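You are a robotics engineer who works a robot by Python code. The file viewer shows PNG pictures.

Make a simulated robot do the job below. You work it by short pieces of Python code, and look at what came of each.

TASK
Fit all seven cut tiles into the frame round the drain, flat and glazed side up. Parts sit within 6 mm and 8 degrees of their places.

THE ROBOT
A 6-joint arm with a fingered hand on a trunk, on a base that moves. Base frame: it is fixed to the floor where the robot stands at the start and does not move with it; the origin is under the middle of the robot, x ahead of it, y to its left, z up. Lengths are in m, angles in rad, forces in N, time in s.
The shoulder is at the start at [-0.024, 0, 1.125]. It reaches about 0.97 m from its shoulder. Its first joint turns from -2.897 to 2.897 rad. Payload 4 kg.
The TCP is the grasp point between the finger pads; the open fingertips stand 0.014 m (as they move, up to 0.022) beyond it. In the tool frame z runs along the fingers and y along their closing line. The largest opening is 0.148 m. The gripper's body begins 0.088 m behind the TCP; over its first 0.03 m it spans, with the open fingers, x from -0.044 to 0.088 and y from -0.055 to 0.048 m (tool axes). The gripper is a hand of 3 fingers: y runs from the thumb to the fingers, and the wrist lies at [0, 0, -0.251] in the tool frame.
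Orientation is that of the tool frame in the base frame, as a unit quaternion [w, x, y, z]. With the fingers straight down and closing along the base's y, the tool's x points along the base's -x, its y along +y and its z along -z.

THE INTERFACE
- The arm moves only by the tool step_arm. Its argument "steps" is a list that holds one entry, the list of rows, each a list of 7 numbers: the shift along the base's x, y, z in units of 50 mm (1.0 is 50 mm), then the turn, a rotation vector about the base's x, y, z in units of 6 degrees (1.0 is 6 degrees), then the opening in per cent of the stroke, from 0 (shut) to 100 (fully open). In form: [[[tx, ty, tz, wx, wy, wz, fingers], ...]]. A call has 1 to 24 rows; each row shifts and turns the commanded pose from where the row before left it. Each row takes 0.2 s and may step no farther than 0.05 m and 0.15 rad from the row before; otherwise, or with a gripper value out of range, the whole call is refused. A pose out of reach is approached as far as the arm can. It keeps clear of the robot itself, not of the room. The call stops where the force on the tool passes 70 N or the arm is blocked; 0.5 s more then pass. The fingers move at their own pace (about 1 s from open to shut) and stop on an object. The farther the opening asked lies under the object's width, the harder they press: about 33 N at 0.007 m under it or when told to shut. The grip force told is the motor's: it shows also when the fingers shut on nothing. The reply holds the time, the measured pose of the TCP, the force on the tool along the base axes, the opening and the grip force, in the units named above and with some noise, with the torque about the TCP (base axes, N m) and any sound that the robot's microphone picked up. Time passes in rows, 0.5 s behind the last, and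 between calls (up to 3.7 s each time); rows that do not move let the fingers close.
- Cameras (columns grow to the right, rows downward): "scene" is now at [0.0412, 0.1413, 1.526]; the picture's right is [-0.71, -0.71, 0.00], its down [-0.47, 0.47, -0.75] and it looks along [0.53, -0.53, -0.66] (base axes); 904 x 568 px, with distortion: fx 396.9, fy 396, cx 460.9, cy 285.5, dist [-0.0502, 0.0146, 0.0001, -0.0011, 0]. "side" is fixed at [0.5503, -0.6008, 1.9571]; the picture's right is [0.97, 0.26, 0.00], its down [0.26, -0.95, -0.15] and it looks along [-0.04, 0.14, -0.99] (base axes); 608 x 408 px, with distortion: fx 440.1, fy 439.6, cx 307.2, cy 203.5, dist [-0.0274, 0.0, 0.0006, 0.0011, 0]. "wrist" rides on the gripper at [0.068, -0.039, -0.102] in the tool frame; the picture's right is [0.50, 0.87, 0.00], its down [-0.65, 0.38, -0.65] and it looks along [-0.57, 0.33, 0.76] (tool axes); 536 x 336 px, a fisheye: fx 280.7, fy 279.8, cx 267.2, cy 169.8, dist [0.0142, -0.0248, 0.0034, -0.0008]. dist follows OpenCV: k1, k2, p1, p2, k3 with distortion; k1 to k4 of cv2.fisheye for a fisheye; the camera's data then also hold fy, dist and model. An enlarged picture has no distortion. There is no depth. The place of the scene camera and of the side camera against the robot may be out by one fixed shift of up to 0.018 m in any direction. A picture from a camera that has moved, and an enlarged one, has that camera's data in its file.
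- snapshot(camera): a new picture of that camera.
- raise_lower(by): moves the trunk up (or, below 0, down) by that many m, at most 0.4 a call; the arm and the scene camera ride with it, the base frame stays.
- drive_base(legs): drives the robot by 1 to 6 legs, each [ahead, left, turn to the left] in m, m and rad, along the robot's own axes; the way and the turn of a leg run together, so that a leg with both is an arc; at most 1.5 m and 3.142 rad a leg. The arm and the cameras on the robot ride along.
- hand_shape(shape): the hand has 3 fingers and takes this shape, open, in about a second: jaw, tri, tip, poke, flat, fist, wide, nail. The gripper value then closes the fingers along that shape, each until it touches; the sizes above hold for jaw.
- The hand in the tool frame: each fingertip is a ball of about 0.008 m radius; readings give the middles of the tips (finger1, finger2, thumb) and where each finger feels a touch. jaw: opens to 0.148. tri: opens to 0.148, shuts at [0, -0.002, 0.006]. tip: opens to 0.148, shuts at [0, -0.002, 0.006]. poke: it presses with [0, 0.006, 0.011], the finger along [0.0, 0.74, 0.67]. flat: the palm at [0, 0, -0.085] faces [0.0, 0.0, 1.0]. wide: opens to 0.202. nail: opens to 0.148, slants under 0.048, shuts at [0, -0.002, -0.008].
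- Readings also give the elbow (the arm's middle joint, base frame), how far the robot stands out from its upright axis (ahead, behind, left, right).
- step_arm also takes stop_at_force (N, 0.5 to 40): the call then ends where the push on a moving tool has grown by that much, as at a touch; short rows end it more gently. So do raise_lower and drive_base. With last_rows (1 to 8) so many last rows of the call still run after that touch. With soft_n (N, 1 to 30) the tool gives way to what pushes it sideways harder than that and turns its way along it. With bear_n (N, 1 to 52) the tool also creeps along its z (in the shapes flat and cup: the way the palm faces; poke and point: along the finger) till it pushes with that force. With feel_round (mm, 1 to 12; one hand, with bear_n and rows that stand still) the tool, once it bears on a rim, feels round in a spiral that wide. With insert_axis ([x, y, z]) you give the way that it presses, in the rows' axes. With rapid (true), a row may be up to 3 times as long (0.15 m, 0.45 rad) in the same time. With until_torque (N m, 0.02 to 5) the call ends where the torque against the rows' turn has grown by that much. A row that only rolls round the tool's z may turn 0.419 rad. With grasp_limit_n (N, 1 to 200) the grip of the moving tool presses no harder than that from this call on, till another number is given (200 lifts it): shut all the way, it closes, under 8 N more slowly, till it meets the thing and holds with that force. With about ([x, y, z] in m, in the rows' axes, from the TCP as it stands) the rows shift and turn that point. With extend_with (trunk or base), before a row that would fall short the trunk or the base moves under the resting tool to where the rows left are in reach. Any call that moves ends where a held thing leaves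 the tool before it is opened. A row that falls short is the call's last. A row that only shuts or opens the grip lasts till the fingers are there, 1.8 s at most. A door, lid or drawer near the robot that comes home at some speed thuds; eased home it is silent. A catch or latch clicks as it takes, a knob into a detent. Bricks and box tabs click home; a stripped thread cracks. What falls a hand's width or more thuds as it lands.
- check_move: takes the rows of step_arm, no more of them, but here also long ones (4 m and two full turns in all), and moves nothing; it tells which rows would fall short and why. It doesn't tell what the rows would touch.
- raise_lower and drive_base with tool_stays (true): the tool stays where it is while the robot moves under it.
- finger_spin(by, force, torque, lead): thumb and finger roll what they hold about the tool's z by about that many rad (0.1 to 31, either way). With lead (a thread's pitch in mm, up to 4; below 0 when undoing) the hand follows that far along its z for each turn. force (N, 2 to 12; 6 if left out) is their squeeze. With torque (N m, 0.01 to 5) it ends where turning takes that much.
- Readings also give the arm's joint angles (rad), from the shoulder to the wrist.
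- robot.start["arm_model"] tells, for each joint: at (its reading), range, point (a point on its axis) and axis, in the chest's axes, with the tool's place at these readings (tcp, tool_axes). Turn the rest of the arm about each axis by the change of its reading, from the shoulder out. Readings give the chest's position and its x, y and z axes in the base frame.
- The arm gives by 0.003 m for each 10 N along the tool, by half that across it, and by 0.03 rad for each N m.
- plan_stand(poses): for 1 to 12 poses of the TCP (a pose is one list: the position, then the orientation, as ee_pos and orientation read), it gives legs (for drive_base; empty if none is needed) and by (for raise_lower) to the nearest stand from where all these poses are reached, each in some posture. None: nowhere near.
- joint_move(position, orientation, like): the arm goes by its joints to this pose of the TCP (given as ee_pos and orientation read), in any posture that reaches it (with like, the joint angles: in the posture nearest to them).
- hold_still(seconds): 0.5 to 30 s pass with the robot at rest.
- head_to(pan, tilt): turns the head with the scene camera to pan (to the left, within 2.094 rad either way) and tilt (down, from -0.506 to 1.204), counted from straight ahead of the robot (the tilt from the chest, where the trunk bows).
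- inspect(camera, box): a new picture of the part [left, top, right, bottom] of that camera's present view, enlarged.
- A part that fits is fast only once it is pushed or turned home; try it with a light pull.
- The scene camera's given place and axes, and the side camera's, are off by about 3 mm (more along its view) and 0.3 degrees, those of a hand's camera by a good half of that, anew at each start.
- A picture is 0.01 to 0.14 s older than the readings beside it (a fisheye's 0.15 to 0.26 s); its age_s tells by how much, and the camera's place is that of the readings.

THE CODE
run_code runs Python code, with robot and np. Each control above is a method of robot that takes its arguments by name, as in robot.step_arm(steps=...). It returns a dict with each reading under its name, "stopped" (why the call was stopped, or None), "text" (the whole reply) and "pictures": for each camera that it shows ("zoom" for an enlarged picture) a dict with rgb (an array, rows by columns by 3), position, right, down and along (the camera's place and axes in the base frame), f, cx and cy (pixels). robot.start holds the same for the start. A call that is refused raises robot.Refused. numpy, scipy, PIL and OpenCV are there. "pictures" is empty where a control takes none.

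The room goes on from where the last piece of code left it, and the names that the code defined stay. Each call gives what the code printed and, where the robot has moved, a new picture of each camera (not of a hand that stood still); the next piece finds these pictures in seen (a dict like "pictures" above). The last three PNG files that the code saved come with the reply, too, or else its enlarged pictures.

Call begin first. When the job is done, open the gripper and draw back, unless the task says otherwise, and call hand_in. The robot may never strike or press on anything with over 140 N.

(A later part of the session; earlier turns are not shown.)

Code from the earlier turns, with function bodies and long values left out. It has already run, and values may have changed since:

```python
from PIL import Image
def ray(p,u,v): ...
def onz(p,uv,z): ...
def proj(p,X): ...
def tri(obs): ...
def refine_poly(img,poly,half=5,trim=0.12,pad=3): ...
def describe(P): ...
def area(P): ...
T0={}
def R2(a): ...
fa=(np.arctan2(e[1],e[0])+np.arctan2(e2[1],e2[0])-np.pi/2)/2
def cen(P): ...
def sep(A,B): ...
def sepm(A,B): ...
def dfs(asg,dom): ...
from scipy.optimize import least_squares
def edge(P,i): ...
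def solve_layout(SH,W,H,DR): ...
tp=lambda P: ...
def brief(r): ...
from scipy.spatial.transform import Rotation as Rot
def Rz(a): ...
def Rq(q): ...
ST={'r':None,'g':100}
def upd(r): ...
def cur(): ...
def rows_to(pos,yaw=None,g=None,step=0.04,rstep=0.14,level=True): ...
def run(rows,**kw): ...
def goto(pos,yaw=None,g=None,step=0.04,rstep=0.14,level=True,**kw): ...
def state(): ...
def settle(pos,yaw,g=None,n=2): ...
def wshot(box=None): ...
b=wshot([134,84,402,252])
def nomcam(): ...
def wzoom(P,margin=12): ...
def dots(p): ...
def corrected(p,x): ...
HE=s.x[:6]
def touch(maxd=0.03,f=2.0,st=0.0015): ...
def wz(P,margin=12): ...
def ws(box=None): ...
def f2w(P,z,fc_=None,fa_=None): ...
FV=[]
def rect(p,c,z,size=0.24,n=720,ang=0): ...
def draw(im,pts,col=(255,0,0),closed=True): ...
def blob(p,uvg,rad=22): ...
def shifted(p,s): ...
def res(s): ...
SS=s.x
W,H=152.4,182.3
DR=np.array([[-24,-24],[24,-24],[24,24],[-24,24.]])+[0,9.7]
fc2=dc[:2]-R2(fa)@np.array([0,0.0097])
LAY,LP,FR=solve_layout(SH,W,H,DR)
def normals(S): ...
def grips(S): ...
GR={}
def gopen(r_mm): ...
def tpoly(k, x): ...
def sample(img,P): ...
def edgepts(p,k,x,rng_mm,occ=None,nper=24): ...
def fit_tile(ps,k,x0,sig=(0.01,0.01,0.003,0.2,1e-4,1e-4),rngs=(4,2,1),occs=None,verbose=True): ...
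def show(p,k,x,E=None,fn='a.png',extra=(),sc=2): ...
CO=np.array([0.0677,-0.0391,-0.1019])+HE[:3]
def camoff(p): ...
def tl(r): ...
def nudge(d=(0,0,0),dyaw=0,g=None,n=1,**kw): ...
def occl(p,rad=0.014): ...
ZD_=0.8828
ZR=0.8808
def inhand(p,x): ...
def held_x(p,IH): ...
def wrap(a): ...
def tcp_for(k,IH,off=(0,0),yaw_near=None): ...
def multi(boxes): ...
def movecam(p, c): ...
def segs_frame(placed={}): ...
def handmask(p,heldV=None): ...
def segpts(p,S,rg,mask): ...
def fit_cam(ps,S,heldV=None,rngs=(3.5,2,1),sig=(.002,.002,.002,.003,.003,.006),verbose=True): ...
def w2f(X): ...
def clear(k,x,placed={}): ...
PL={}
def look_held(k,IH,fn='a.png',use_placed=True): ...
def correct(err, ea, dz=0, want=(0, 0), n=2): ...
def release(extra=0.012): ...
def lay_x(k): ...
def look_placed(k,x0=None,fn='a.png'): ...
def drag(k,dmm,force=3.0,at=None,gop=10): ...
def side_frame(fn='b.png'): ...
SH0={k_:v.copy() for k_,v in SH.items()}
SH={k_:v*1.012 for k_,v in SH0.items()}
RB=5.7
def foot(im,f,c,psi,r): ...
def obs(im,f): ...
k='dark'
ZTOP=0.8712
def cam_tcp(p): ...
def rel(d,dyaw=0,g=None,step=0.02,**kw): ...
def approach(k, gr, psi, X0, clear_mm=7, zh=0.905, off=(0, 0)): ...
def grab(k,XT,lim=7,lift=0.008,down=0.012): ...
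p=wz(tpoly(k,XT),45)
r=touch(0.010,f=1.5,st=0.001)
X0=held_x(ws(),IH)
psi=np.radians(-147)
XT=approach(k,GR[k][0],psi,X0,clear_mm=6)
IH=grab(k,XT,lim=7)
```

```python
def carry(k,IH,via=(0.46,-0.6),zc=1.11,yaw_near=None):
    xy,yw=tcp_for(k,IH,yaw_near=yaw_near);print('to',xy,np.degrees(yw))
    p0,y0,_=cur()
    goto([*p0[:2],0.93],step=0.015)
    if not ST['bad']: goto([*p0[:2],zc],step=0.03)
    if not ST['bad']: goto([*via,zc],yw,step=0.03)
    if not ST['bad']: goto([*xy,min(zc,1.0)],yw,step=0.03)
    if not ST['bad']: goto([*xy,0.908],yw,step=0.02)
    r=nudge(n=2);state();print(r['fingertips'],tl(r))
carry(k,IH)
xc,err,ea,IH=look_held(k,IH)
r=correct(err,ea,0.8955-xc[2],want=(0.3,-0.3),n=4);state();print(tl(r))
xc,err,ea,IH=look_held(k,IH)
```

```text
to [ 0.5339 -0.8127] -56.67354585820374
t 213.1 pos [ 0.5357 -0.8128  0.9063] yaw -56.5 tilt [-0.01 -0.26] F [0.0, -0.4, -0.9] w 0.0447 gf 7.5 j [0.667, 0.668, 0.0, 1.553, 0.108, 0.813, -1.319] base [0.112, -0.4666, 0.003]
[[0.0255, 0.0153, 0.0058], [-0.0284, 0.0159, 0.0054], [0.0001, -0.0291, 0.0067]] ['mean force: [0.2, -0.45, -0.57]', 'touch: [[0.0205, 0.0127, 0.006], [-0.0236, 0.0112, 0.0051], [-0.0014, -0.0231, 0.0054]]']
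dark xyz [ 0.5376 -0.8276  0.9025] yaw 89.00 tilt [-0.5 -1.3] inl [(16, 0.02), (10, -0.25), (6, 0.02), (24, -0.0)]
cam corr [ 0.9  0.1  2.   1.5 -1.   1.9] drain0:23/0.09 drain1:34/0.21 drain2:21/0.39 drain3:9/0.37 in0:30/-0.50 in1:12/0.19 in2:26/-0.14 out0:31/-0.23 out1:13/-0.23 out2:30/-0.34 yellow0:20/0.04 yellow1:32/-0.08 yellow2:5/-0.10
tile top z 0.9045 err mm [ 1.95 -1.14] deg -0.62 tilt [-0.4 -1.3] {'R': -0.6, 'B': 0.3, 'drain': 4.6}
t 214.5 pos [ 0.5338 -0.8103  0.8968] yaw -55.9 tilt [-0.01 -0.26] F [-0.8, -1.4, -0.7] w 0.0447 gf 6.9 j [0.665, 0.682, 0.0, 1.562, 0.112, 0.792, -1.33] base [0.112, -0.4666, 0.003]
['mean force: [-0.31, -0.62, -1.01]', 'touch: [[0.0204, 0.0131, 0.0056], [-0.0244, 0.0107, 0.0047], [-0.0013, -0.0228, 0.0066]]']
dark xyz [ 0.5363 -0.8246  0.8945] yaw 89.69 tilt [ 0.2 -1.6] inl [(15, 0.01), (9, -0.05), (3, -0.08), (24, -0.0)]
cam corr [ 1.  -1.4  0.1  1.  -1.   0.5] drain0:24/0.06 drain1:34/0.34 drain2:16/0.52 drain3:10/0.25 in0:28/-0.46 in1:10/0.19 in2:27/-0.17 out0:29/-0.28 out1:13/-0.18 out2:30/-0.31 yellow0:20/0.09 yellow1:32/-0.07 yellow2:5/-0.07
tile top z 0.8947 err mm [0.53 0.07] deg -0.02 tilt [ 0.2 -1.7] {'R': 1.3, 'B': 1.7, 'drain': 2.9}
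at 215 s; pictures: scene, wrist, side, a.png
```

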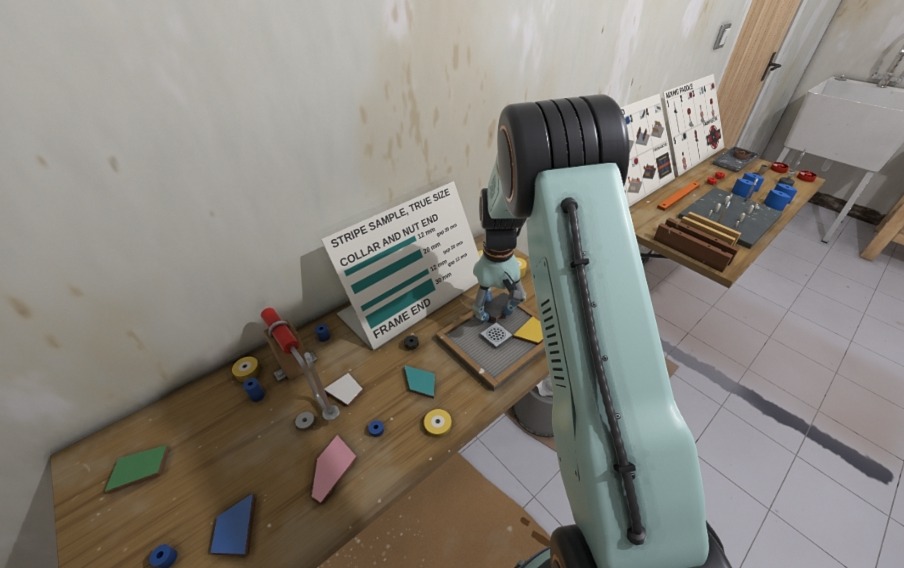

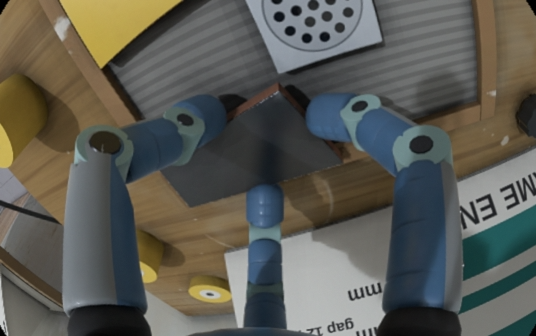

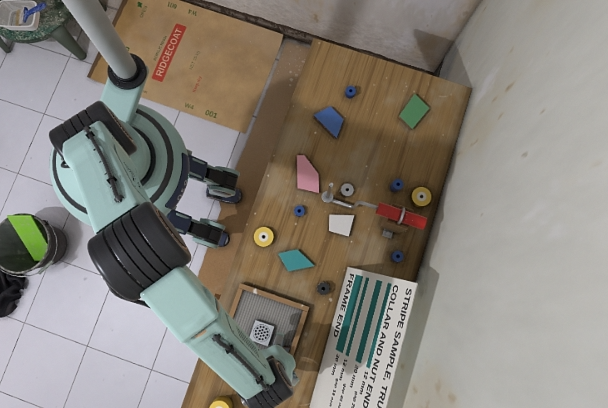

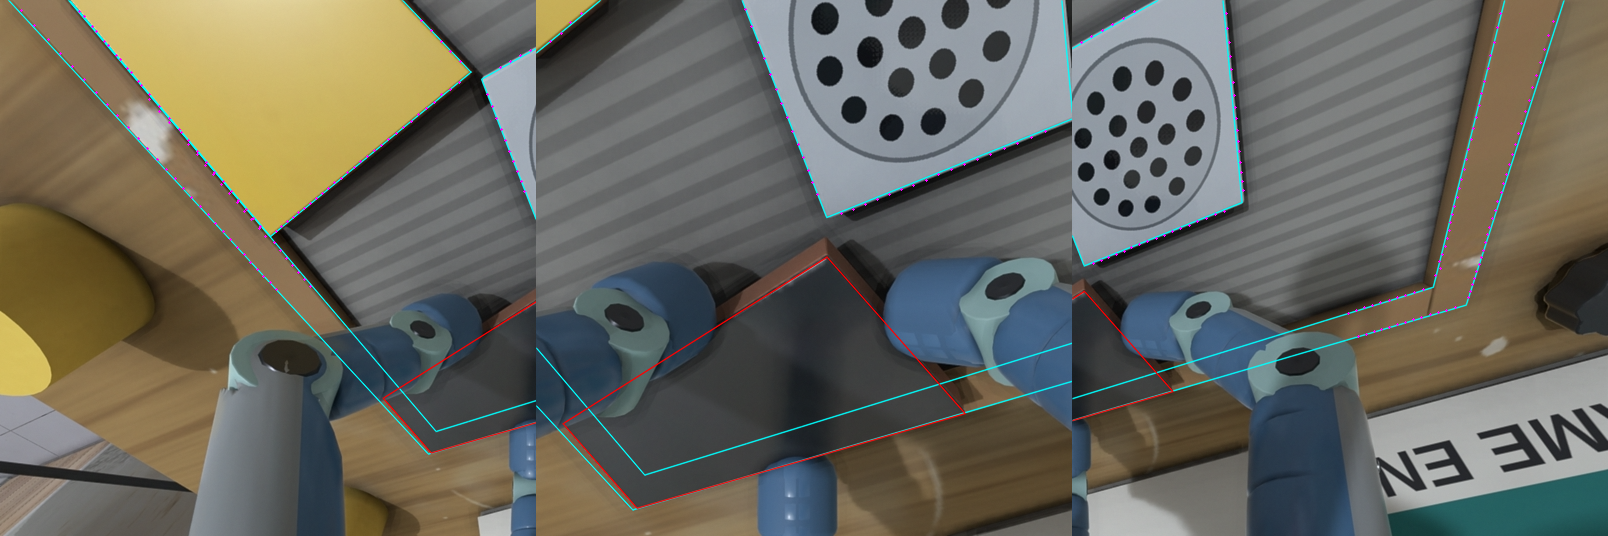

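```python
r=correct(err,ea,0,want=(0.0,0.0))
r=touch(0.007,f=1.5,st=0.0007);print(r['stopped'],tl(r));state()
xc,err,ea,IH=look_held(k,IH,fn='b.png')
if min(clear(k,xc,PL).values())>0.8:
    release();nudge((0,0,0.025),n=3);nudge(g=75,n=2)
    PL[k]=look_placed(k)
```

```text
stopped in row 8: the force on the tool changed by as much as was asked; the commanded pose now lies on the row's line, as far along as the tool got ['touch: [[0.0203, 0.0125, 0.0056], [-0.0241, 0.0119, 0.0053], [-0.0021, -0.0233, 0.0061]]']
t 217.5 pos [ 0.534  -0.8109  0.8913] yaw -55.9 tilt [ 0.09 -0.31] F [1.0, -0.9, 0.2] w 0.0447 gf 6.7 j [0.665, 0.689, 0.0, 1.562, 0.112, 0.784, -1.332] base [0.112, -0.4666, 0.003]
dark xyz [ 0.5364 -0.8263  0.8894] yaw 89.62 tilt [ 0.1 -1.6] inl [(17, 0.0), (10, -0.02), (4, -0.06), (24, -0.01)]
cam corr [ 1.  -0.1  1.1  1.3 -1.3  1.4] drain0:25/0.05 drain1:34/0.41 drain2:16/0.54 drain3:9/0.26 in0:27/-0.51 in1:11/0.17 in2:27/-0.13 out0:48/-0.30 out1:33/-0.25 out2:30/-0.32 yellow0:20/0.11 yellow1:31/-0.03 yellow2:5/-0.10
tile top z 0.8905 err mm [ 0.75 -0.23] deg -0.03 tilt [ 0.2 -1.7] {'R': 1.0, 'B': 1.4, 'drain': 3.1}
['mean force: [-0.14, 0.07, 0.62]', 'touch: [-, [-0.0331, 0.0195, 0.0156], -]']
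0.0578 [-0.1, 0.6, 1.6] ['mean force: [-0.47, 0.28, 0.97]', 'touch: [-, [-0.0326, 0.0199, 0.0151], -]']
cam corr [ 0.7 -1.1  2.1  2.8  0.4  4. ] drain0:22/-0.02 drain1:34/0.09 drain2:17/0.50 drain3:11/0.41 in0:29/-0.34 in1:17/0.25 in2:22/-0.17 out0:67/0.00 out1:99/-0.00 out2:23/-0.24 yellow0:21/-0.09 yellow1:33/-0.00 yellow2:7/-0.08
dark xyz [ 0.5347 -0.8217  0.8901] yaw 88.77 tilt [-1.4  3.5] inl [(18, -0.02), (23, 0.02), (21, -0.01), (19, 0.05)]
top z 0.8901 err [-2.38  4.09] deg -0.96 corner z [7.4 4.8 8.1 9.3] {'R': 3.5, 'B': 5.4, 'drain': 0.5}
at 221 s; pictures: scene, wrist, side, b.png, a.png
```

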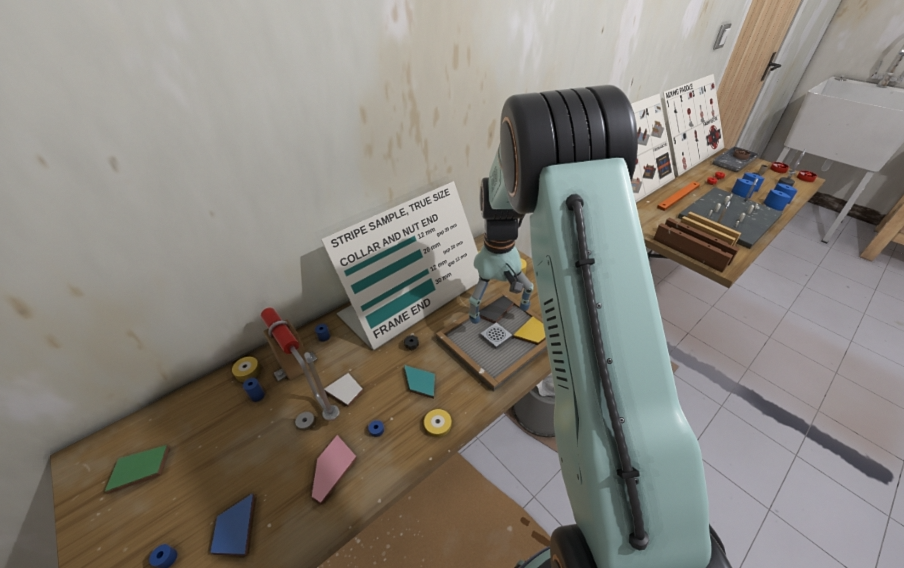

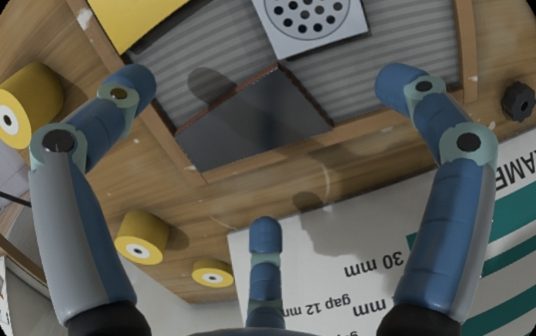

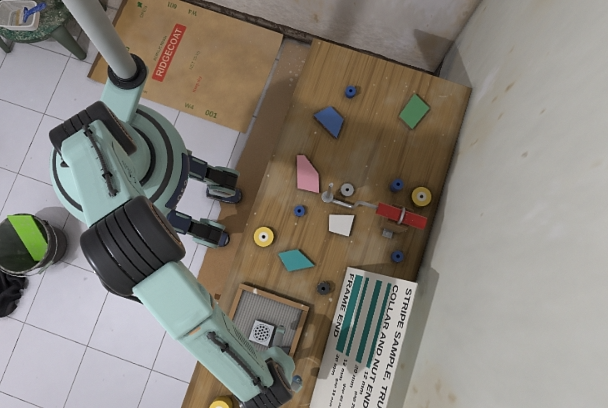

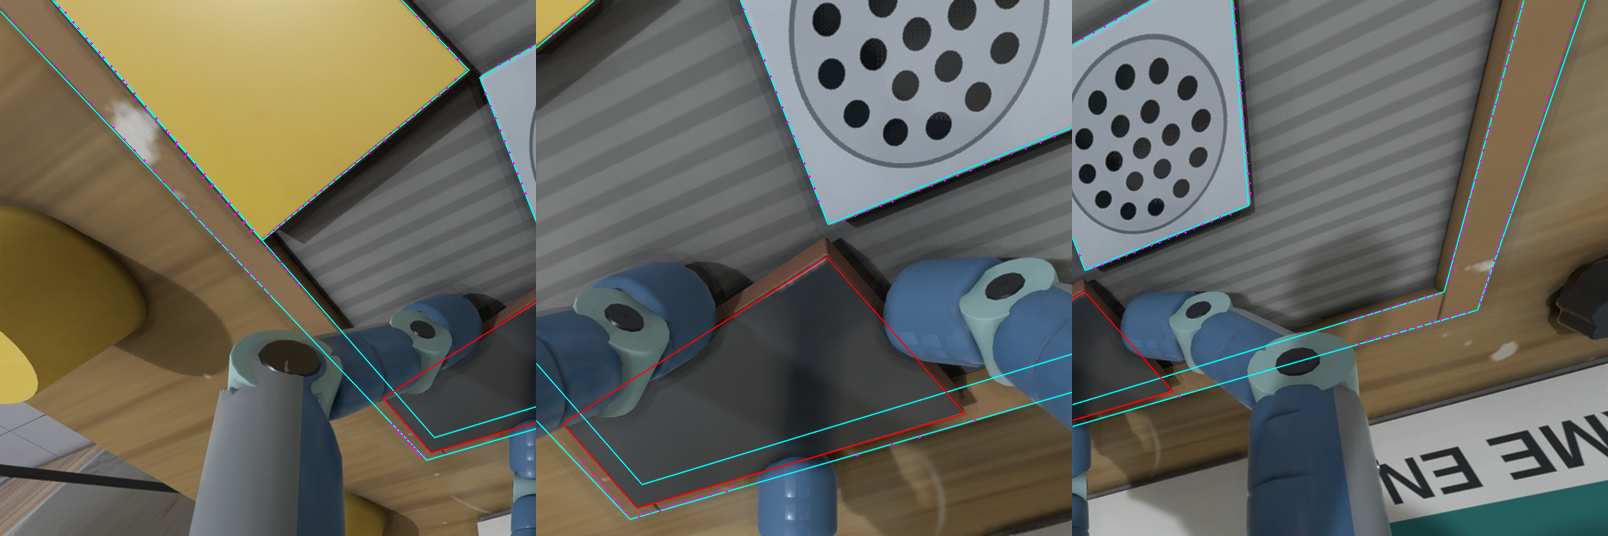

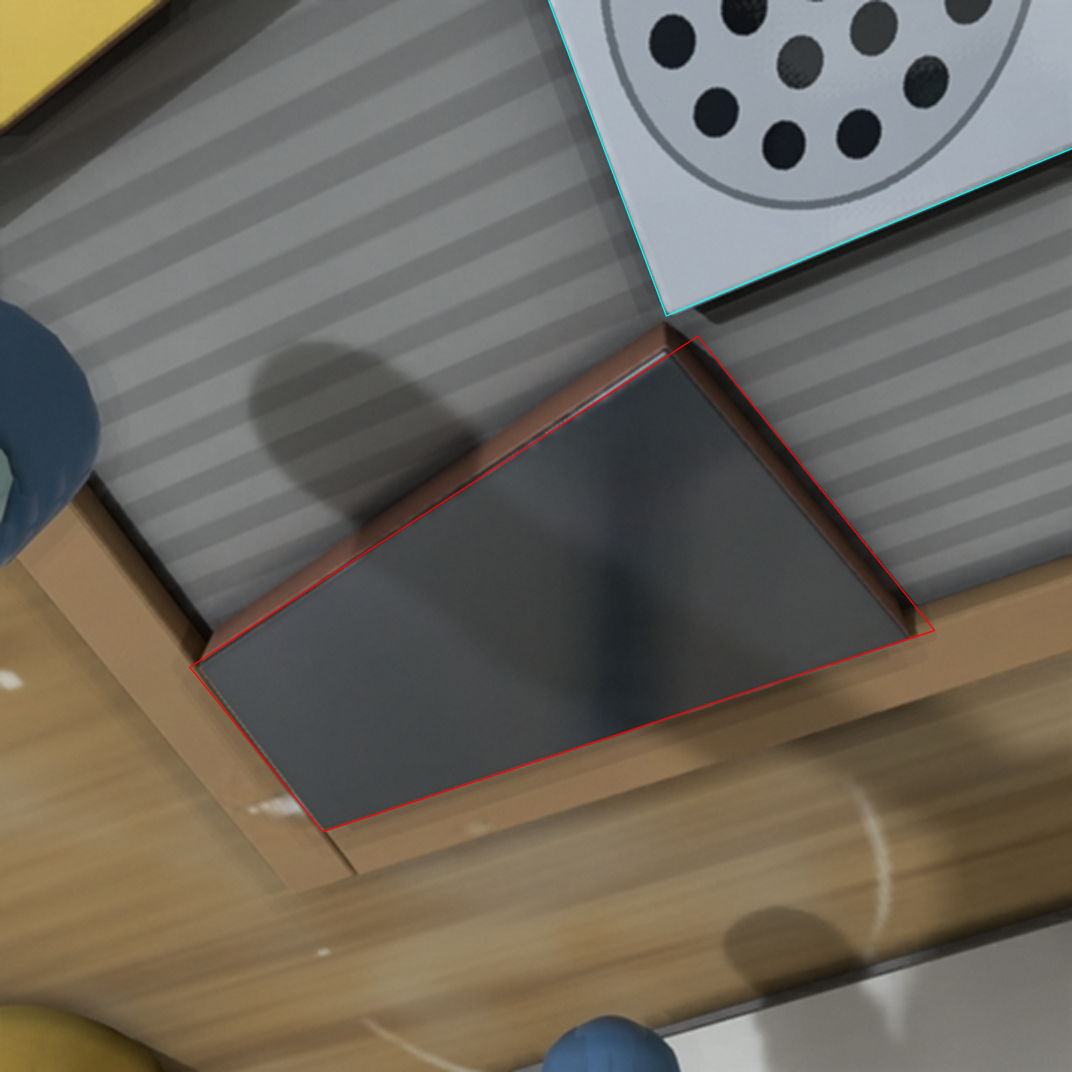

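```python
def look_placed(k,x0=None,fn='a.png',rngs=(1.8,1.2,0.8)):
    if x0 is None: x0=PL.get(k,lay_x(k))
    uv=proj(nomcam(),tpoly(k,x0));cu=(uv.min(0)+uv.max(0))/2;h=max(70,(uv.max(0)-uv.min(0)).max()/2+25)
    ps=multi([[max(0,cu[0]-h),max(0,cu[1]-h),min(536,cu[0]+h),min(336,cu[1]+h)],[30,0,266,236],[270,0,506,236]])
    S=segs_frame({a_:b_ for a_,b_ in PL.items() if a_!=k});c,Ec=fit_cam(ps,S,tpoly(k,x0));pc=movecam(ps[0],c)
    x,E=fit_tile(pc,k,x0,sig=(0.004,0.004,0.002,0.1,.04,.04),rngs=rngs,occs=occl(ps[0],0.012))
    print('top z %.4f'%x[2],'err',(w2f(x[:3])-LAY[k][:2]).round(2),'deg %.2f'%np.degrees(wrap(x[3]-LAY[k][2]-fa)),'corner z',((tpoly(k,x)[:,2]-ZD_)*1000).round(1),clear(k,x,{a_:b_ for a_,b_ in PL.items() if a_!=k}))
    show(pc,k,x,None,fn,extra=[(f2w(DR,ZD_),(0,255,255))]);return x
del PL[k]
PL[k]=look_placed(k)
# multi-view refinement of the frame model from the earlier empty-frame views
tips_save=ST['r']['fingertips'];ST['r']['fingertips']=robot.start['fingertips']
S=segs_frame();OBS=[]
for p in FV+[corrected(b,HE)]:
    c,E=fit_cam([p],S);OBS.append((movecam(p,c),E[0][1],E[0][3]))
ST['r']['fingertips']=tips_save
def model(m):
    W_,H_,zr,dw,dx,dy,rw=m;S=[]
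    sq=np.array([[-1,-1],[1,-1],[1,1],[-1,1]])
    for P,z,sg in ((sq*dw/2+[dx,dy],ZD_,1),(sq*[W_/2,H_/2],zr/1000,-1),(sq*[W_/2+rw,H_/2+rw],zr/1000,1)):
        V=f2w(P,z)
        for i in range(4): S.append((V[i],V[(i+1)%4]) if sg>0 else (V[(i+1)%4],V[i]))
    return np.array([s[0] for s in S]),np.array([s[1] for s in S])
RY=[ray(p,uv[:,0],uv[:,1]) for p,ii,uv in OBS]
def res(v):
    A,B=model(v[:7]);r=[]
    for j,(p,ii,uv) in enumerate(OBS):
        c=v[7+6*j:13+6*j]/1000;o=p['position']+c[:3];d=RY[j]@Rot.from_rotvec(c[3:]).as_matrix().T
        Nn=np.cross(A-o,B-o);Nn/=np.linalg.norm(Nn,axis=1,keepdims=True)
        e=(Nn[ii]*d).sum(1)*np.abs((A[ii,2]-o[2])/d[:,2])*1000
        r+= [np.sign(e)*0.25*np.sqrt(np.log1p((e/.25)**2))/0.3,c*1000/[2,2,2,3,3,6]]
    r.append([(v[1]-182.3)/0.05])
    return np.concatenate(r)
s=least_squares(res,np.r_[W,H,ZR*1000,48,0,9.7,12,np.zeros(6*len(OBS))]);print(s.x[:7].round(2));print(s.x[7:].reshape(-1,6).round(1))
```

```text
cam corr [ 0.7 -1.1  2.   2.7  0.4  4.2] drain0:22/-0.01 drain1:34/0.09 drain2:17/0.50 drain3:11/0.51 in0:29/-0.34 in1:17/0.25 in2:22/-0.14 out0:66/0.00 out1:99/-0.00 out2:23/-0.23 yellow0:21/-0.09 yellow1:33/-0.01 yellow2:7/-0.08
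dark xyz [ 0.5376 -0.8258  0.8849] yaw 89.37 tilt [-0.6  1. ] inl [(20, 0.0), (24, 0.01), (14, 0.26), (17, -0.0)]
top z 0.8849 err [0.72 0.16] deg -0.36 corner z [2.3 1.3 2.2 2.8] {'R': 0.8, 'B': 1.7, 'drain': 3.3}
cam corr [ 1.1 -0.3 -0.2  1.5 -1.4 -1.8] drain0:17/0.48 drain1:17/0.42 drain2:17/-0.11 drain3:17/0.07 in1:28/0.06 in2:35/-0.10 in3:33/0.01 out1:18/-0.15 out2:28/0.00 out3:28/-0.48
cam corr [0.5 0.3 0.3 0.9 0.4 0.6] drain0:17/0.05 drain1:17/0.25 drain2:17/0.20 drain3:17/0.07 in0:37/-0.09 in2:15/0.74 in3:21/-0.38 out0:19/-0.37 out2:8/-0.88 out3:11/-0.12
cam corr [-0.1  0.1  0.2  1.   0.2  2.5] drain0:17/0.15 drain1:17/0.40 drain2:17/0.23 drain3:17/0.28 in1:18/0.01 in2:29/-0.12 in3:29/-0.05 out1:16/-0.10 out2:22/-0.08 out3:17/-0.39
cam corr [ 0.8  0.3  0.3 -0.5 -0.1 -2.8] drain0:17/-0.49 drain1:17/0.41 drain2:6/0.77 drain3:17/0.10 in0:37/-0.12 in1:20/0.10 in3:18/0.02 out0:29/-0.01 out1:17/-0.12 out3:8/-0.34
cam corr [ 0.7  0.5 -1.2  1.7 -0.2  3.5] drain0:17/0.14 drain1:17/0.45 drain2:17/0.36 drain3:17/-0.09 in0:57/-0.13 in1:51/0.16 in3:20/-0.03 out0:46/-0.13 out1:52/-0.09
[152.05 182.3  879.32  48.06   0.21   9.9   11.78]
[[ 1.1 -0.7 -1.3  2.3  5.6  2.1]
 [ 0.9  0.3 -0.5 -0.   3.  -0.9]
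 [-0.1 -0.8 -1.5  2.1 -0.7 -3.3]
 [-0.   0.4 -1.5 -0.2 -0.7  3.3]
 [ 1.1 -1.1 -0.9  5.3  4.4 -2. ]]
at 221 s; pictures: a.png
```

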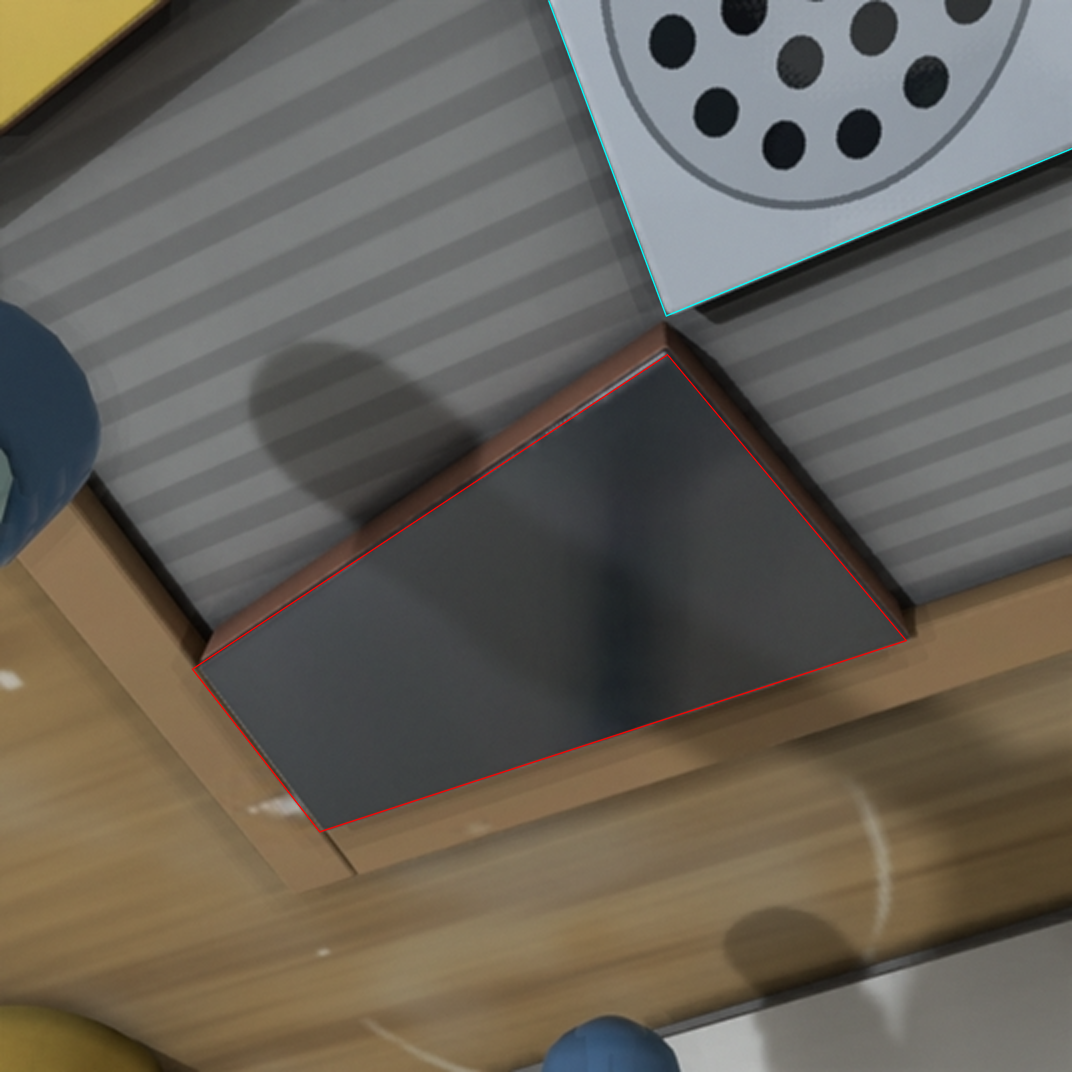

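```python
W=152.05;ZR=0.8792;sq=np.array([[-1,-1],[1,-1],[1,1],[-1,1.]]);DR=sq*24.03+[0.2,9.9];FR=sq*[W/2,H/2];FO=sq*[W/2+11.8,H/2+11.8]
LAY,LP,FR=solve_layout(SH,W,H,DR)
PL[k]=look_placed(k,fn=None)
def side_check(fn='b.png',update=True):
    zs=shifted(robot.inspect(camera='side',box=[195,285,325,391])['pictures']['zoom'],SS)
    # tie to the drain
    SH['drain']=DR-DR.mean(0);xd,_=fit_tile(zs,'drain',[*f2w(DR.mean(0),ZD_)[0],fa,0,0],sig=(.004,.004,1e-6,1e-4,1e-5,1e-5),rngs=(2,1.5),verbose=False)
    o=xd[:2]-f2w(DR.mean(0),ZD_)[0,:2];zs=shifted(zs,-np.r_[o,0]);print('drain off',(o*1000).round(2))
    im,f=rect(zs,fc2,ZD_,size=0.22,n=1000,ang=fa);out={}
    for kk in PL:
        x0=PL[kk].copy();x0[2]=ZD_;x0[4:]=0
        x,E=fit_tile(zs,kk,x0,sig=(.004,.004,1e-6,.1,1e-5,1e-5),rngs=(1.8,1.4,1.2),verbose=False);out[kk]=x
        print(kk,'side err',(w2f(x[:3])-LAY[kk][:2]).round(2),'deg %.2f'%np.degrees(wrap(x[3]-LAY[kk][2]-fa)),'| wrist',(w2f(PL[kk][:3])-LAY[kk][:2]).round(2))
        draw(im,f(tpoly(kk,x)))
    Image.fromarray(im).save(fn);return out
p_,y_,_=cur();goto([*p_[:2],1.0],y_);goto([0.45,-0.6,1.12],np.radians(-95));goto([0.47,-0.35,1.12],np.radians(-95));upd(robot.hold_still(seconds=0.5));state()
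so=side_check()
```

```text
gaps [0.9589 2.6217 2.2193] rms 0.1971701066699812 0.49932440386835886
cam corr [ 1.3 -1.1  0.4  3.6  3.4  1. ] drain0:21/-0.12 drain1:33/-0.44 drain2:17/-0.02 drain3:11/0.34 in0:30/-0.17 in1:17/0.10 in2:22/-0.13 out0:65/0.06 out1:96/0.06 out2:22/-0.19 yellow0:20/-1.13 yellow1:32/0.16 yellow2:7/0.25
dark xyz [ 0.5372 -0.8256  0.8839] yaw 89.27 tilt [0.3 1.5] inl [(21, -0.0), (23, -0.01), (18, 0.1), (17, -0.05)]
top z 0.8839 err [-0.34  0.83] deg -0.47 corner z [0.5 0.7 2.  1.4] {'R': 1.0, 'B': 1.8, 'drain': 2.7}
t 226.4 pos [ 0.4706 -0.3526  1.1199] yaw -95.1 tilt [0.01 0.16] F [-0.2, 0.4, -0.3] w 0.1089 gf 0.1 j [-0.311, -0.024, 0.0, 1.939, -0.04, 1.101, 0.419] base [0.112, -0.4666, 0.003]
drain off [-0.88 -0.53]
yellow side err [0.89 1.14] deg -0.17 | wrist [0.2  0.88]
dark side err [0.29 1.36] deg -0.09 | wrist [-0.34  0.83]
at 226 s; pictures: scene, wrist, side, b.png
```

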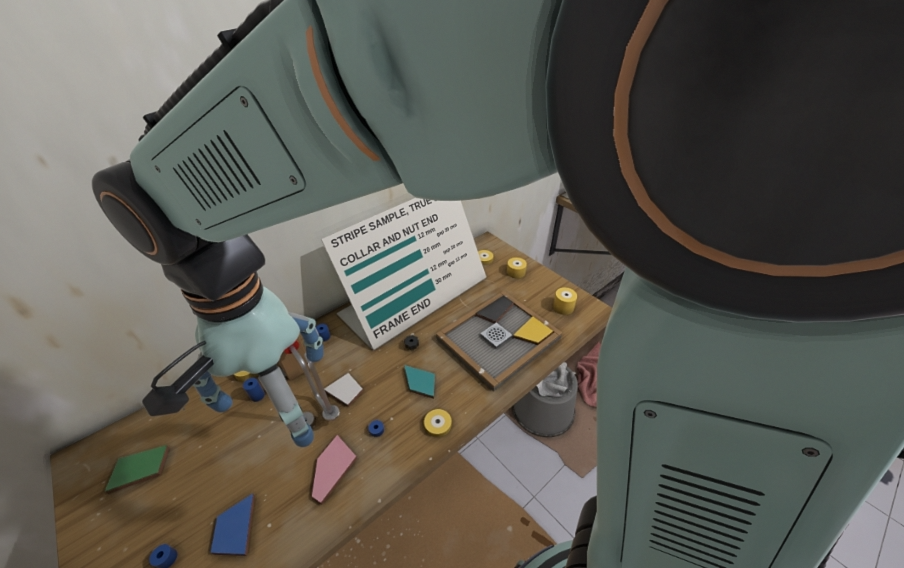

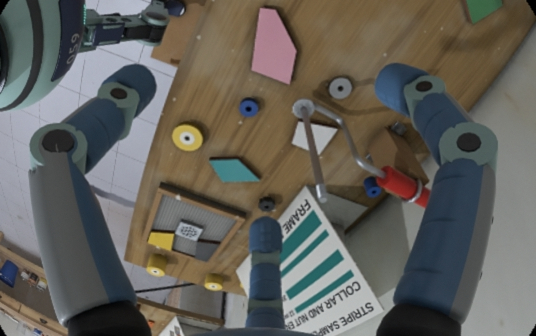

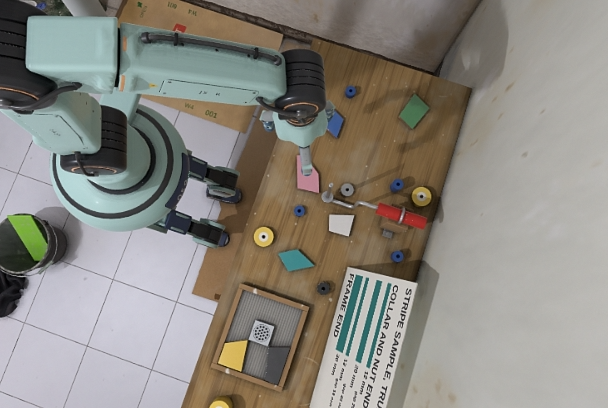

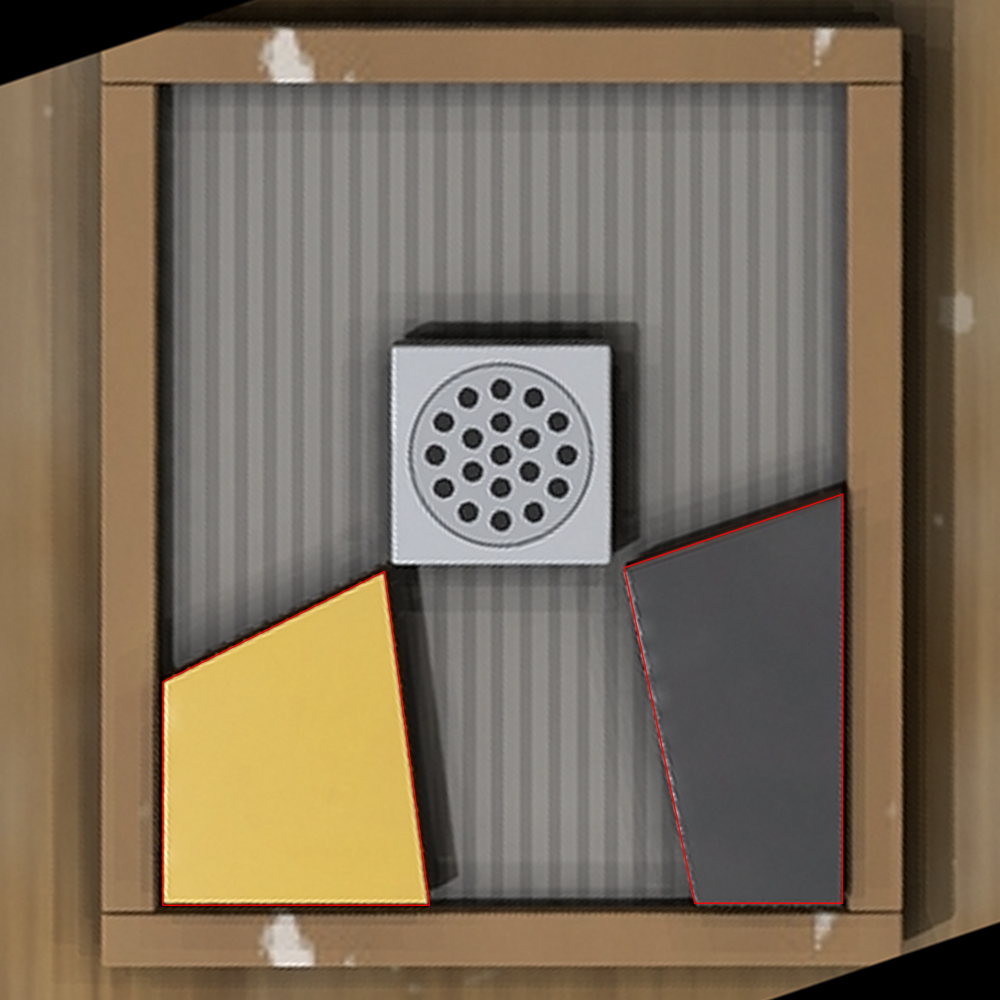

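```python
LAY,LP,FR=solve_layout({k_:v*1.003 for k_,v in SH0.items()},W,H,DR)
for kk in so:
    PL[kk]=so[kk].copy();PL[kk][:2]+=R2(fa)@[-0.0003,0];print(kk,w2f(PL[kk][:3])-LAY[kk][:2])
def grip_at(k,tr,thd):
    S=SH[k];N,T,L=normals(S);th=np.radians(thd)
    U=np.array([[np.cos(th+j*2*np.pi/3),np.sin(th+j*2*np.pi/3)] for j in range(3)]);cs=(U*N[list(tr)]).sum(1)
    cx,cy,rr=np.linalg.solve(np.c_[N[list(tr)],cs],np.array([N[i]@S[i]+RB for i in tr]));B=np.array([cx,cy])+rr*U
    pos=[(round(float((B[j]-S[i])@T[i]),1),round(float(L[i]-(B[j]-S[i])@T[i]),1)) for j,i in enumerate(tr)]
    dev=np.degrees(np.arctan2(N[list(tr),0]*U[:,1]-N[list(tr),1]*U[:,0],cs))
    return (0,tr,th,np.array([cx,cy]),rr,pos,dev)
for kk,tr,ths in (('pink',(0,2,4),(285,290,295,300,305)),('teal',(0,1,3),(305,312,320,327,335)),('teal',(0,1,2),(255,262,269,276,283)),('blue',(0,2,3),(345,352,360,367,375))):
    for t in ths:
        g=grip_at(kk,tr,t);print(kk,tr,t,g[3].round(1),round(g[4],1),g[5],g[6].round(0))
```

```text
gaps [1.5311 2.5415 2.3752] rms 0.1962370207765047 0.4907092834434539
yellow [0.3275 0.8231]
dark [0.3508 1.1587]
pink (0, 2, 4) 285 [ 3.1 -8.3] 36.0 [(26.2, 29.2), (2.9, 58.1), (42.4, 42.9)] [ 13.  -7. -32.]
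pink (0, 2, 4) 290 [ 4.7 -9.4] 35.7 [(30.7, 24.7), (4.1, 56.9), (46.8, 38.5)] [ 18.  -2. -27.]
pink (0, 2, 4) 295 [  6.2 -10.5] 35.6 [(35.1, 20.3), (5.3, 55.7), (51.2, 34.1)] [ 23.   3. -22.]
pink (0, 2, 4) 300 [  7.8 -11.6] 35.8 [(39.6, 15.9), (6.5, 54.4), (55.5, 29.7)] [ 28.   8. -17.]
pink (0, 2, 4) 305 [  9.4 -12.7] 36.3 [(44.1, 11.4), (7.7, 53.2), (60.0, 25.3)] [ 33.  13. -12.]
teal (0, 1, 3) 305 [-10.1   0.3] 33.9 [(17.4, 49.1), (55.4, 3.9), (6.8, 44.3)] [  8.   3. -40.]
teal (0, 1, 3) 312 [-7.3  0.1] 33.2 [(23.7, 42.8), (56.8, 2.5), (12.6, 38.5)] [ 15.  10. -33.]
teal (0, 1, 3) 320 [-4.2 -0.2] 33.1 [(30.7, 35.8), (58.4, 0.9), (19.1, 31.9)] [ 23.  18. -25.]
teal (0, 1, 3) 327 [-1.4 -0.4] 33.5 [(36.9, 29.6), (59.8, -0.4), (24.9, 26.2)] [ 30.  25. -18.]
teal (0, 1, 3) 335 [ 1.9 -0.7] 34.6 [(44.3, 22.2), (61.4, -2.1), (31.7, 19.3)] [ 38.  33. -10.]
teal (0, 1, 2) 255 [8.1 1.5] 35.4 [(5.7, 60.7), (12.2, 47.1), (14.0, 33.9)] [-42. -47.  18.]
teal (0, 1, 2) 262 [3.1 1.4] 34.8 [(4.9, 61.5), (20.1, 39.2), (22.3, 25.5)] [-35. -40.  25.]
teal (0, 1, 2) 269 [-1.9  1.2] 34.7 [(4.1, 62.3), (27.9, 31.4), (30.4, 17.4)] [-28. -33.  32.]
teal (0, 1, 2) 276 [-6.9  1.1] 35.1 [(3.3, 63.1), (35.8, 23.5), (38.6, 9.2)] [-21. -26.  39.]
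teal (0, 1, 2) 283 [-12.1   1. ] 36.1 [(2.5, 64.0), (43.9, 15.4), (47.2, 0.6)] [-14. -19.  46.]
blue (0, 2, 3) 345 [ 0.6 10. ] 37.4 [(43.7, 10.4), (-7.2, 56.7), (26.8, 59.3)] [-10. -29. -13.]
blue (0, 2, 3) 352 [1.1 9.3] 36.3 [(47.6, 6.5), (-2.5, 52.0), (32.3, 53.8)] [ -3. -22.  -6.]
blue (0, 2, 3) 360 [1.7 8.4] 35.7 [(51.8, 2.3), (2.6, 46.9), (38.3, 47.8)] [  5. -14.   2.]
blue (0, 2, 3) 367 [2.2 7.7] 35.7 [(55.5, -1.4), (7.0, 42.5), (43.4, 42.7)] [12. -7.  9.]
blue (0, 2, 3) 375 [2.8 6.9] 36.5 [(59.7, -5.6), (12.2, 37.4), (49.5, 36.7)] [20.  1. 17.]
at 226 s; pictures: none, as the robot has not moved
```

```python
k='pink';gr=grip_at(k,(0,2,4),295);psi=np.radians(-95);X0=np.array([*cen(T0[k]),ZTOP,0,0,0])
gc=X0[:2]+gr[3]/1000
goto([*(gc+[-0.03,0.025]),1.10],psi,g=gopen(gr[4]+8));goto([*(gc+[-0.03,0.025]),0.94],psi,step=0.03)
r=goto([*gc,0.94],psi,step=0.005,stop_at_force=3);state()
sv=robot.inspect(camera='scene',box=[230,250,430,520])
```

```text
t 231.2 pos [ 0.4948 -0.3806  0.939 ] yaw -94.8 tilt [-0.25 -0.07] F [0.2, -0.3, -0.4] w 0.0704 gf 0.1 j [-0.208, 0.297, 0.0, 2.105, -0.047, 0.614, 0.333] base [0.112, -0.4666, 0.003]
at 231 s; pictures: scene, wrist, side, 315_zoom.png
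```

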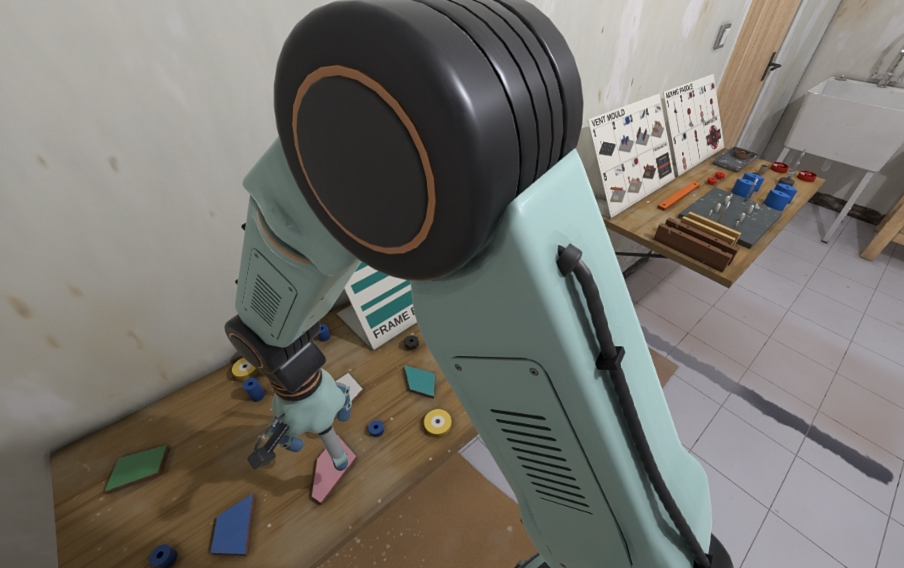

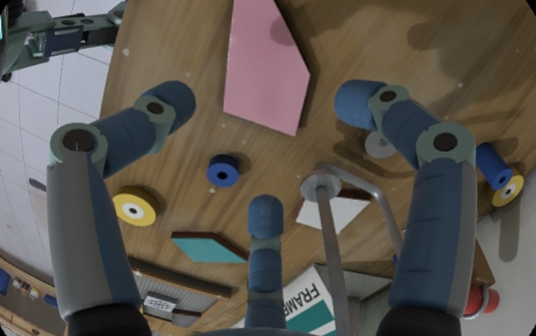

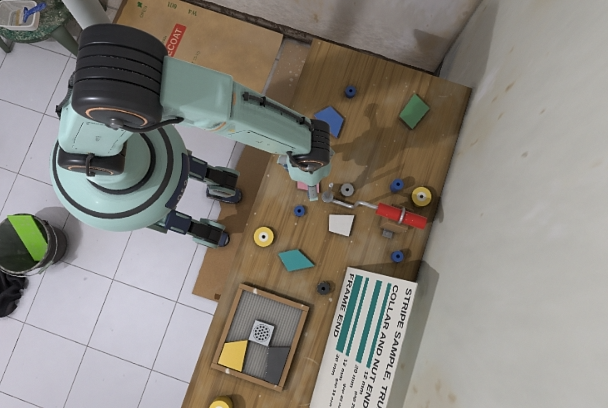

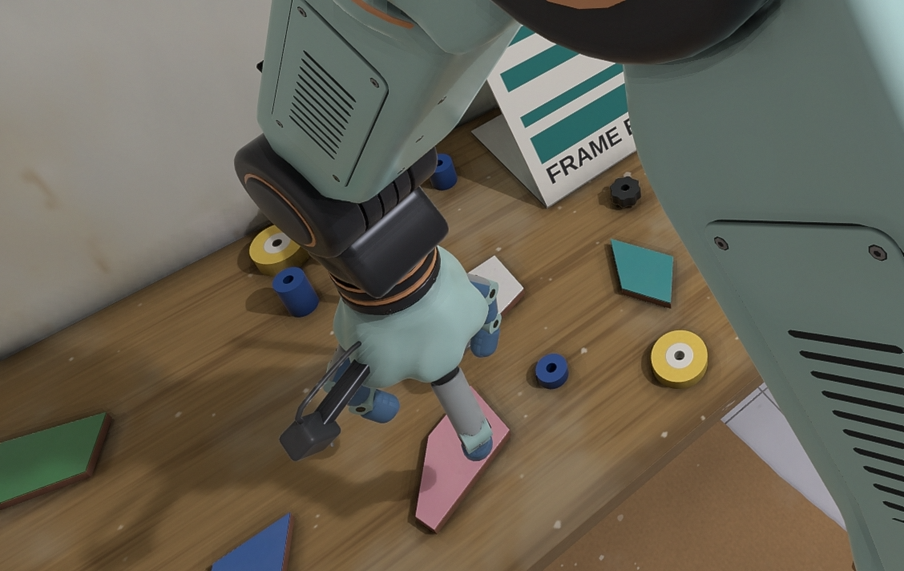

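```python
XT=approach(k,gr,psi,X0,clear_mm=6)
IH=grab(k,XT,lim=7)
```

```text
pink xyz [ 0.4878 -0.3696  0.8702] yaw -0.09 tilt [0. 0.] inl [(24, -0.01), (24, -0.01), (24, 0.03), (24, -0.1), (24, 0.01)]
line up [-0.6  1. ] 0.3 camoff [-0.0014 -0.0005 -0.0013]
t 234.1 pos [ 0.4945 -0.3802  0.8838] yaw -94.9 tilt [0.25 0.23] F [0.1, -0.2, -0.2] w 0.0704 gf 0.1 j [-0.204, 0.414, 0.0, 2.126, -0.051, 0.468, 0.335] base [0.112, -0.4666, 0.003]
touch True [0.4944, -0.3793, 0.8747] [0.5, -0.5, 0.5] ['touch: [-, [-0.0402, 0.0197, 0.0153], -]']
t 238.4 pos [ 0.4944 -0.3793  0.8744] yaw -94.9 tilt [0.25 0.23] F [0.3, -0.5, 0.8] w 0.0542 gf 7.1 j [-0.206, 0.436, 0.0, 2.129, -0.054, 0.442, 0.34] base [0.112, -0.4666, 0.003]
[[0.0312, 0.0184, 0.0055], [-0.0307, 0.0179, 0.0057], [0.0001, -0.0336, 0.006]] ['mean force: [0.41, 0.03, 0.2]', 'touch: [[0.0264, 0.0144, 0.0057], [-0.0256, 0.0171, 0.0061], [0.0023, -0.0291, 0.0062]]']
pink xyz [ 0.488  -0.3692  0.8723] yaw -0.41 tilt [-0.1  0.1] inl [(13, 0.01), (23, -0.02), (17, 0.17), (18, -0.03), (16, 0.02)]
in hand [ 0.0102 -0.0059  0.0035] expected z 0.0032
t 240.0 pos [ 0.4952 -0.3786  0.8825] yaw -94.9 tilt [0.25 0.23] F [0.3, 0.9, 0.5] w 0.0547 gf 6.8 j [-0.206, 0.417, 0.0, 2.129, -0.051, 0.463, 0.337] base [0.112, -0.4666, 0.003]
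[[0.0312, 0.0184, 0.0055], [-0.0298, 0.0175, 0.0047], [0.0001, -0.0336, 0.006]] ['mean force: [0.06, -0.25, -1.28]', 'touch: [[0.0257, 0.0146, 0.0051], [-0.026, 0.0172, 0.0044], [0.0025, -0.03, 0.0062]]']
pink xyz [ 0.4896 -0.3686  0.8807] yaw 0.36 tilt [-0.8  0.1] inl [(12, 0.01), (23, -0.0), (16, 0.09), (11, -0.33), (17, 0.02)]
in hand [ 0.0106 -0.0062  0.0035]
at 240 s; pictures: scene, wrist, side, a.png
```

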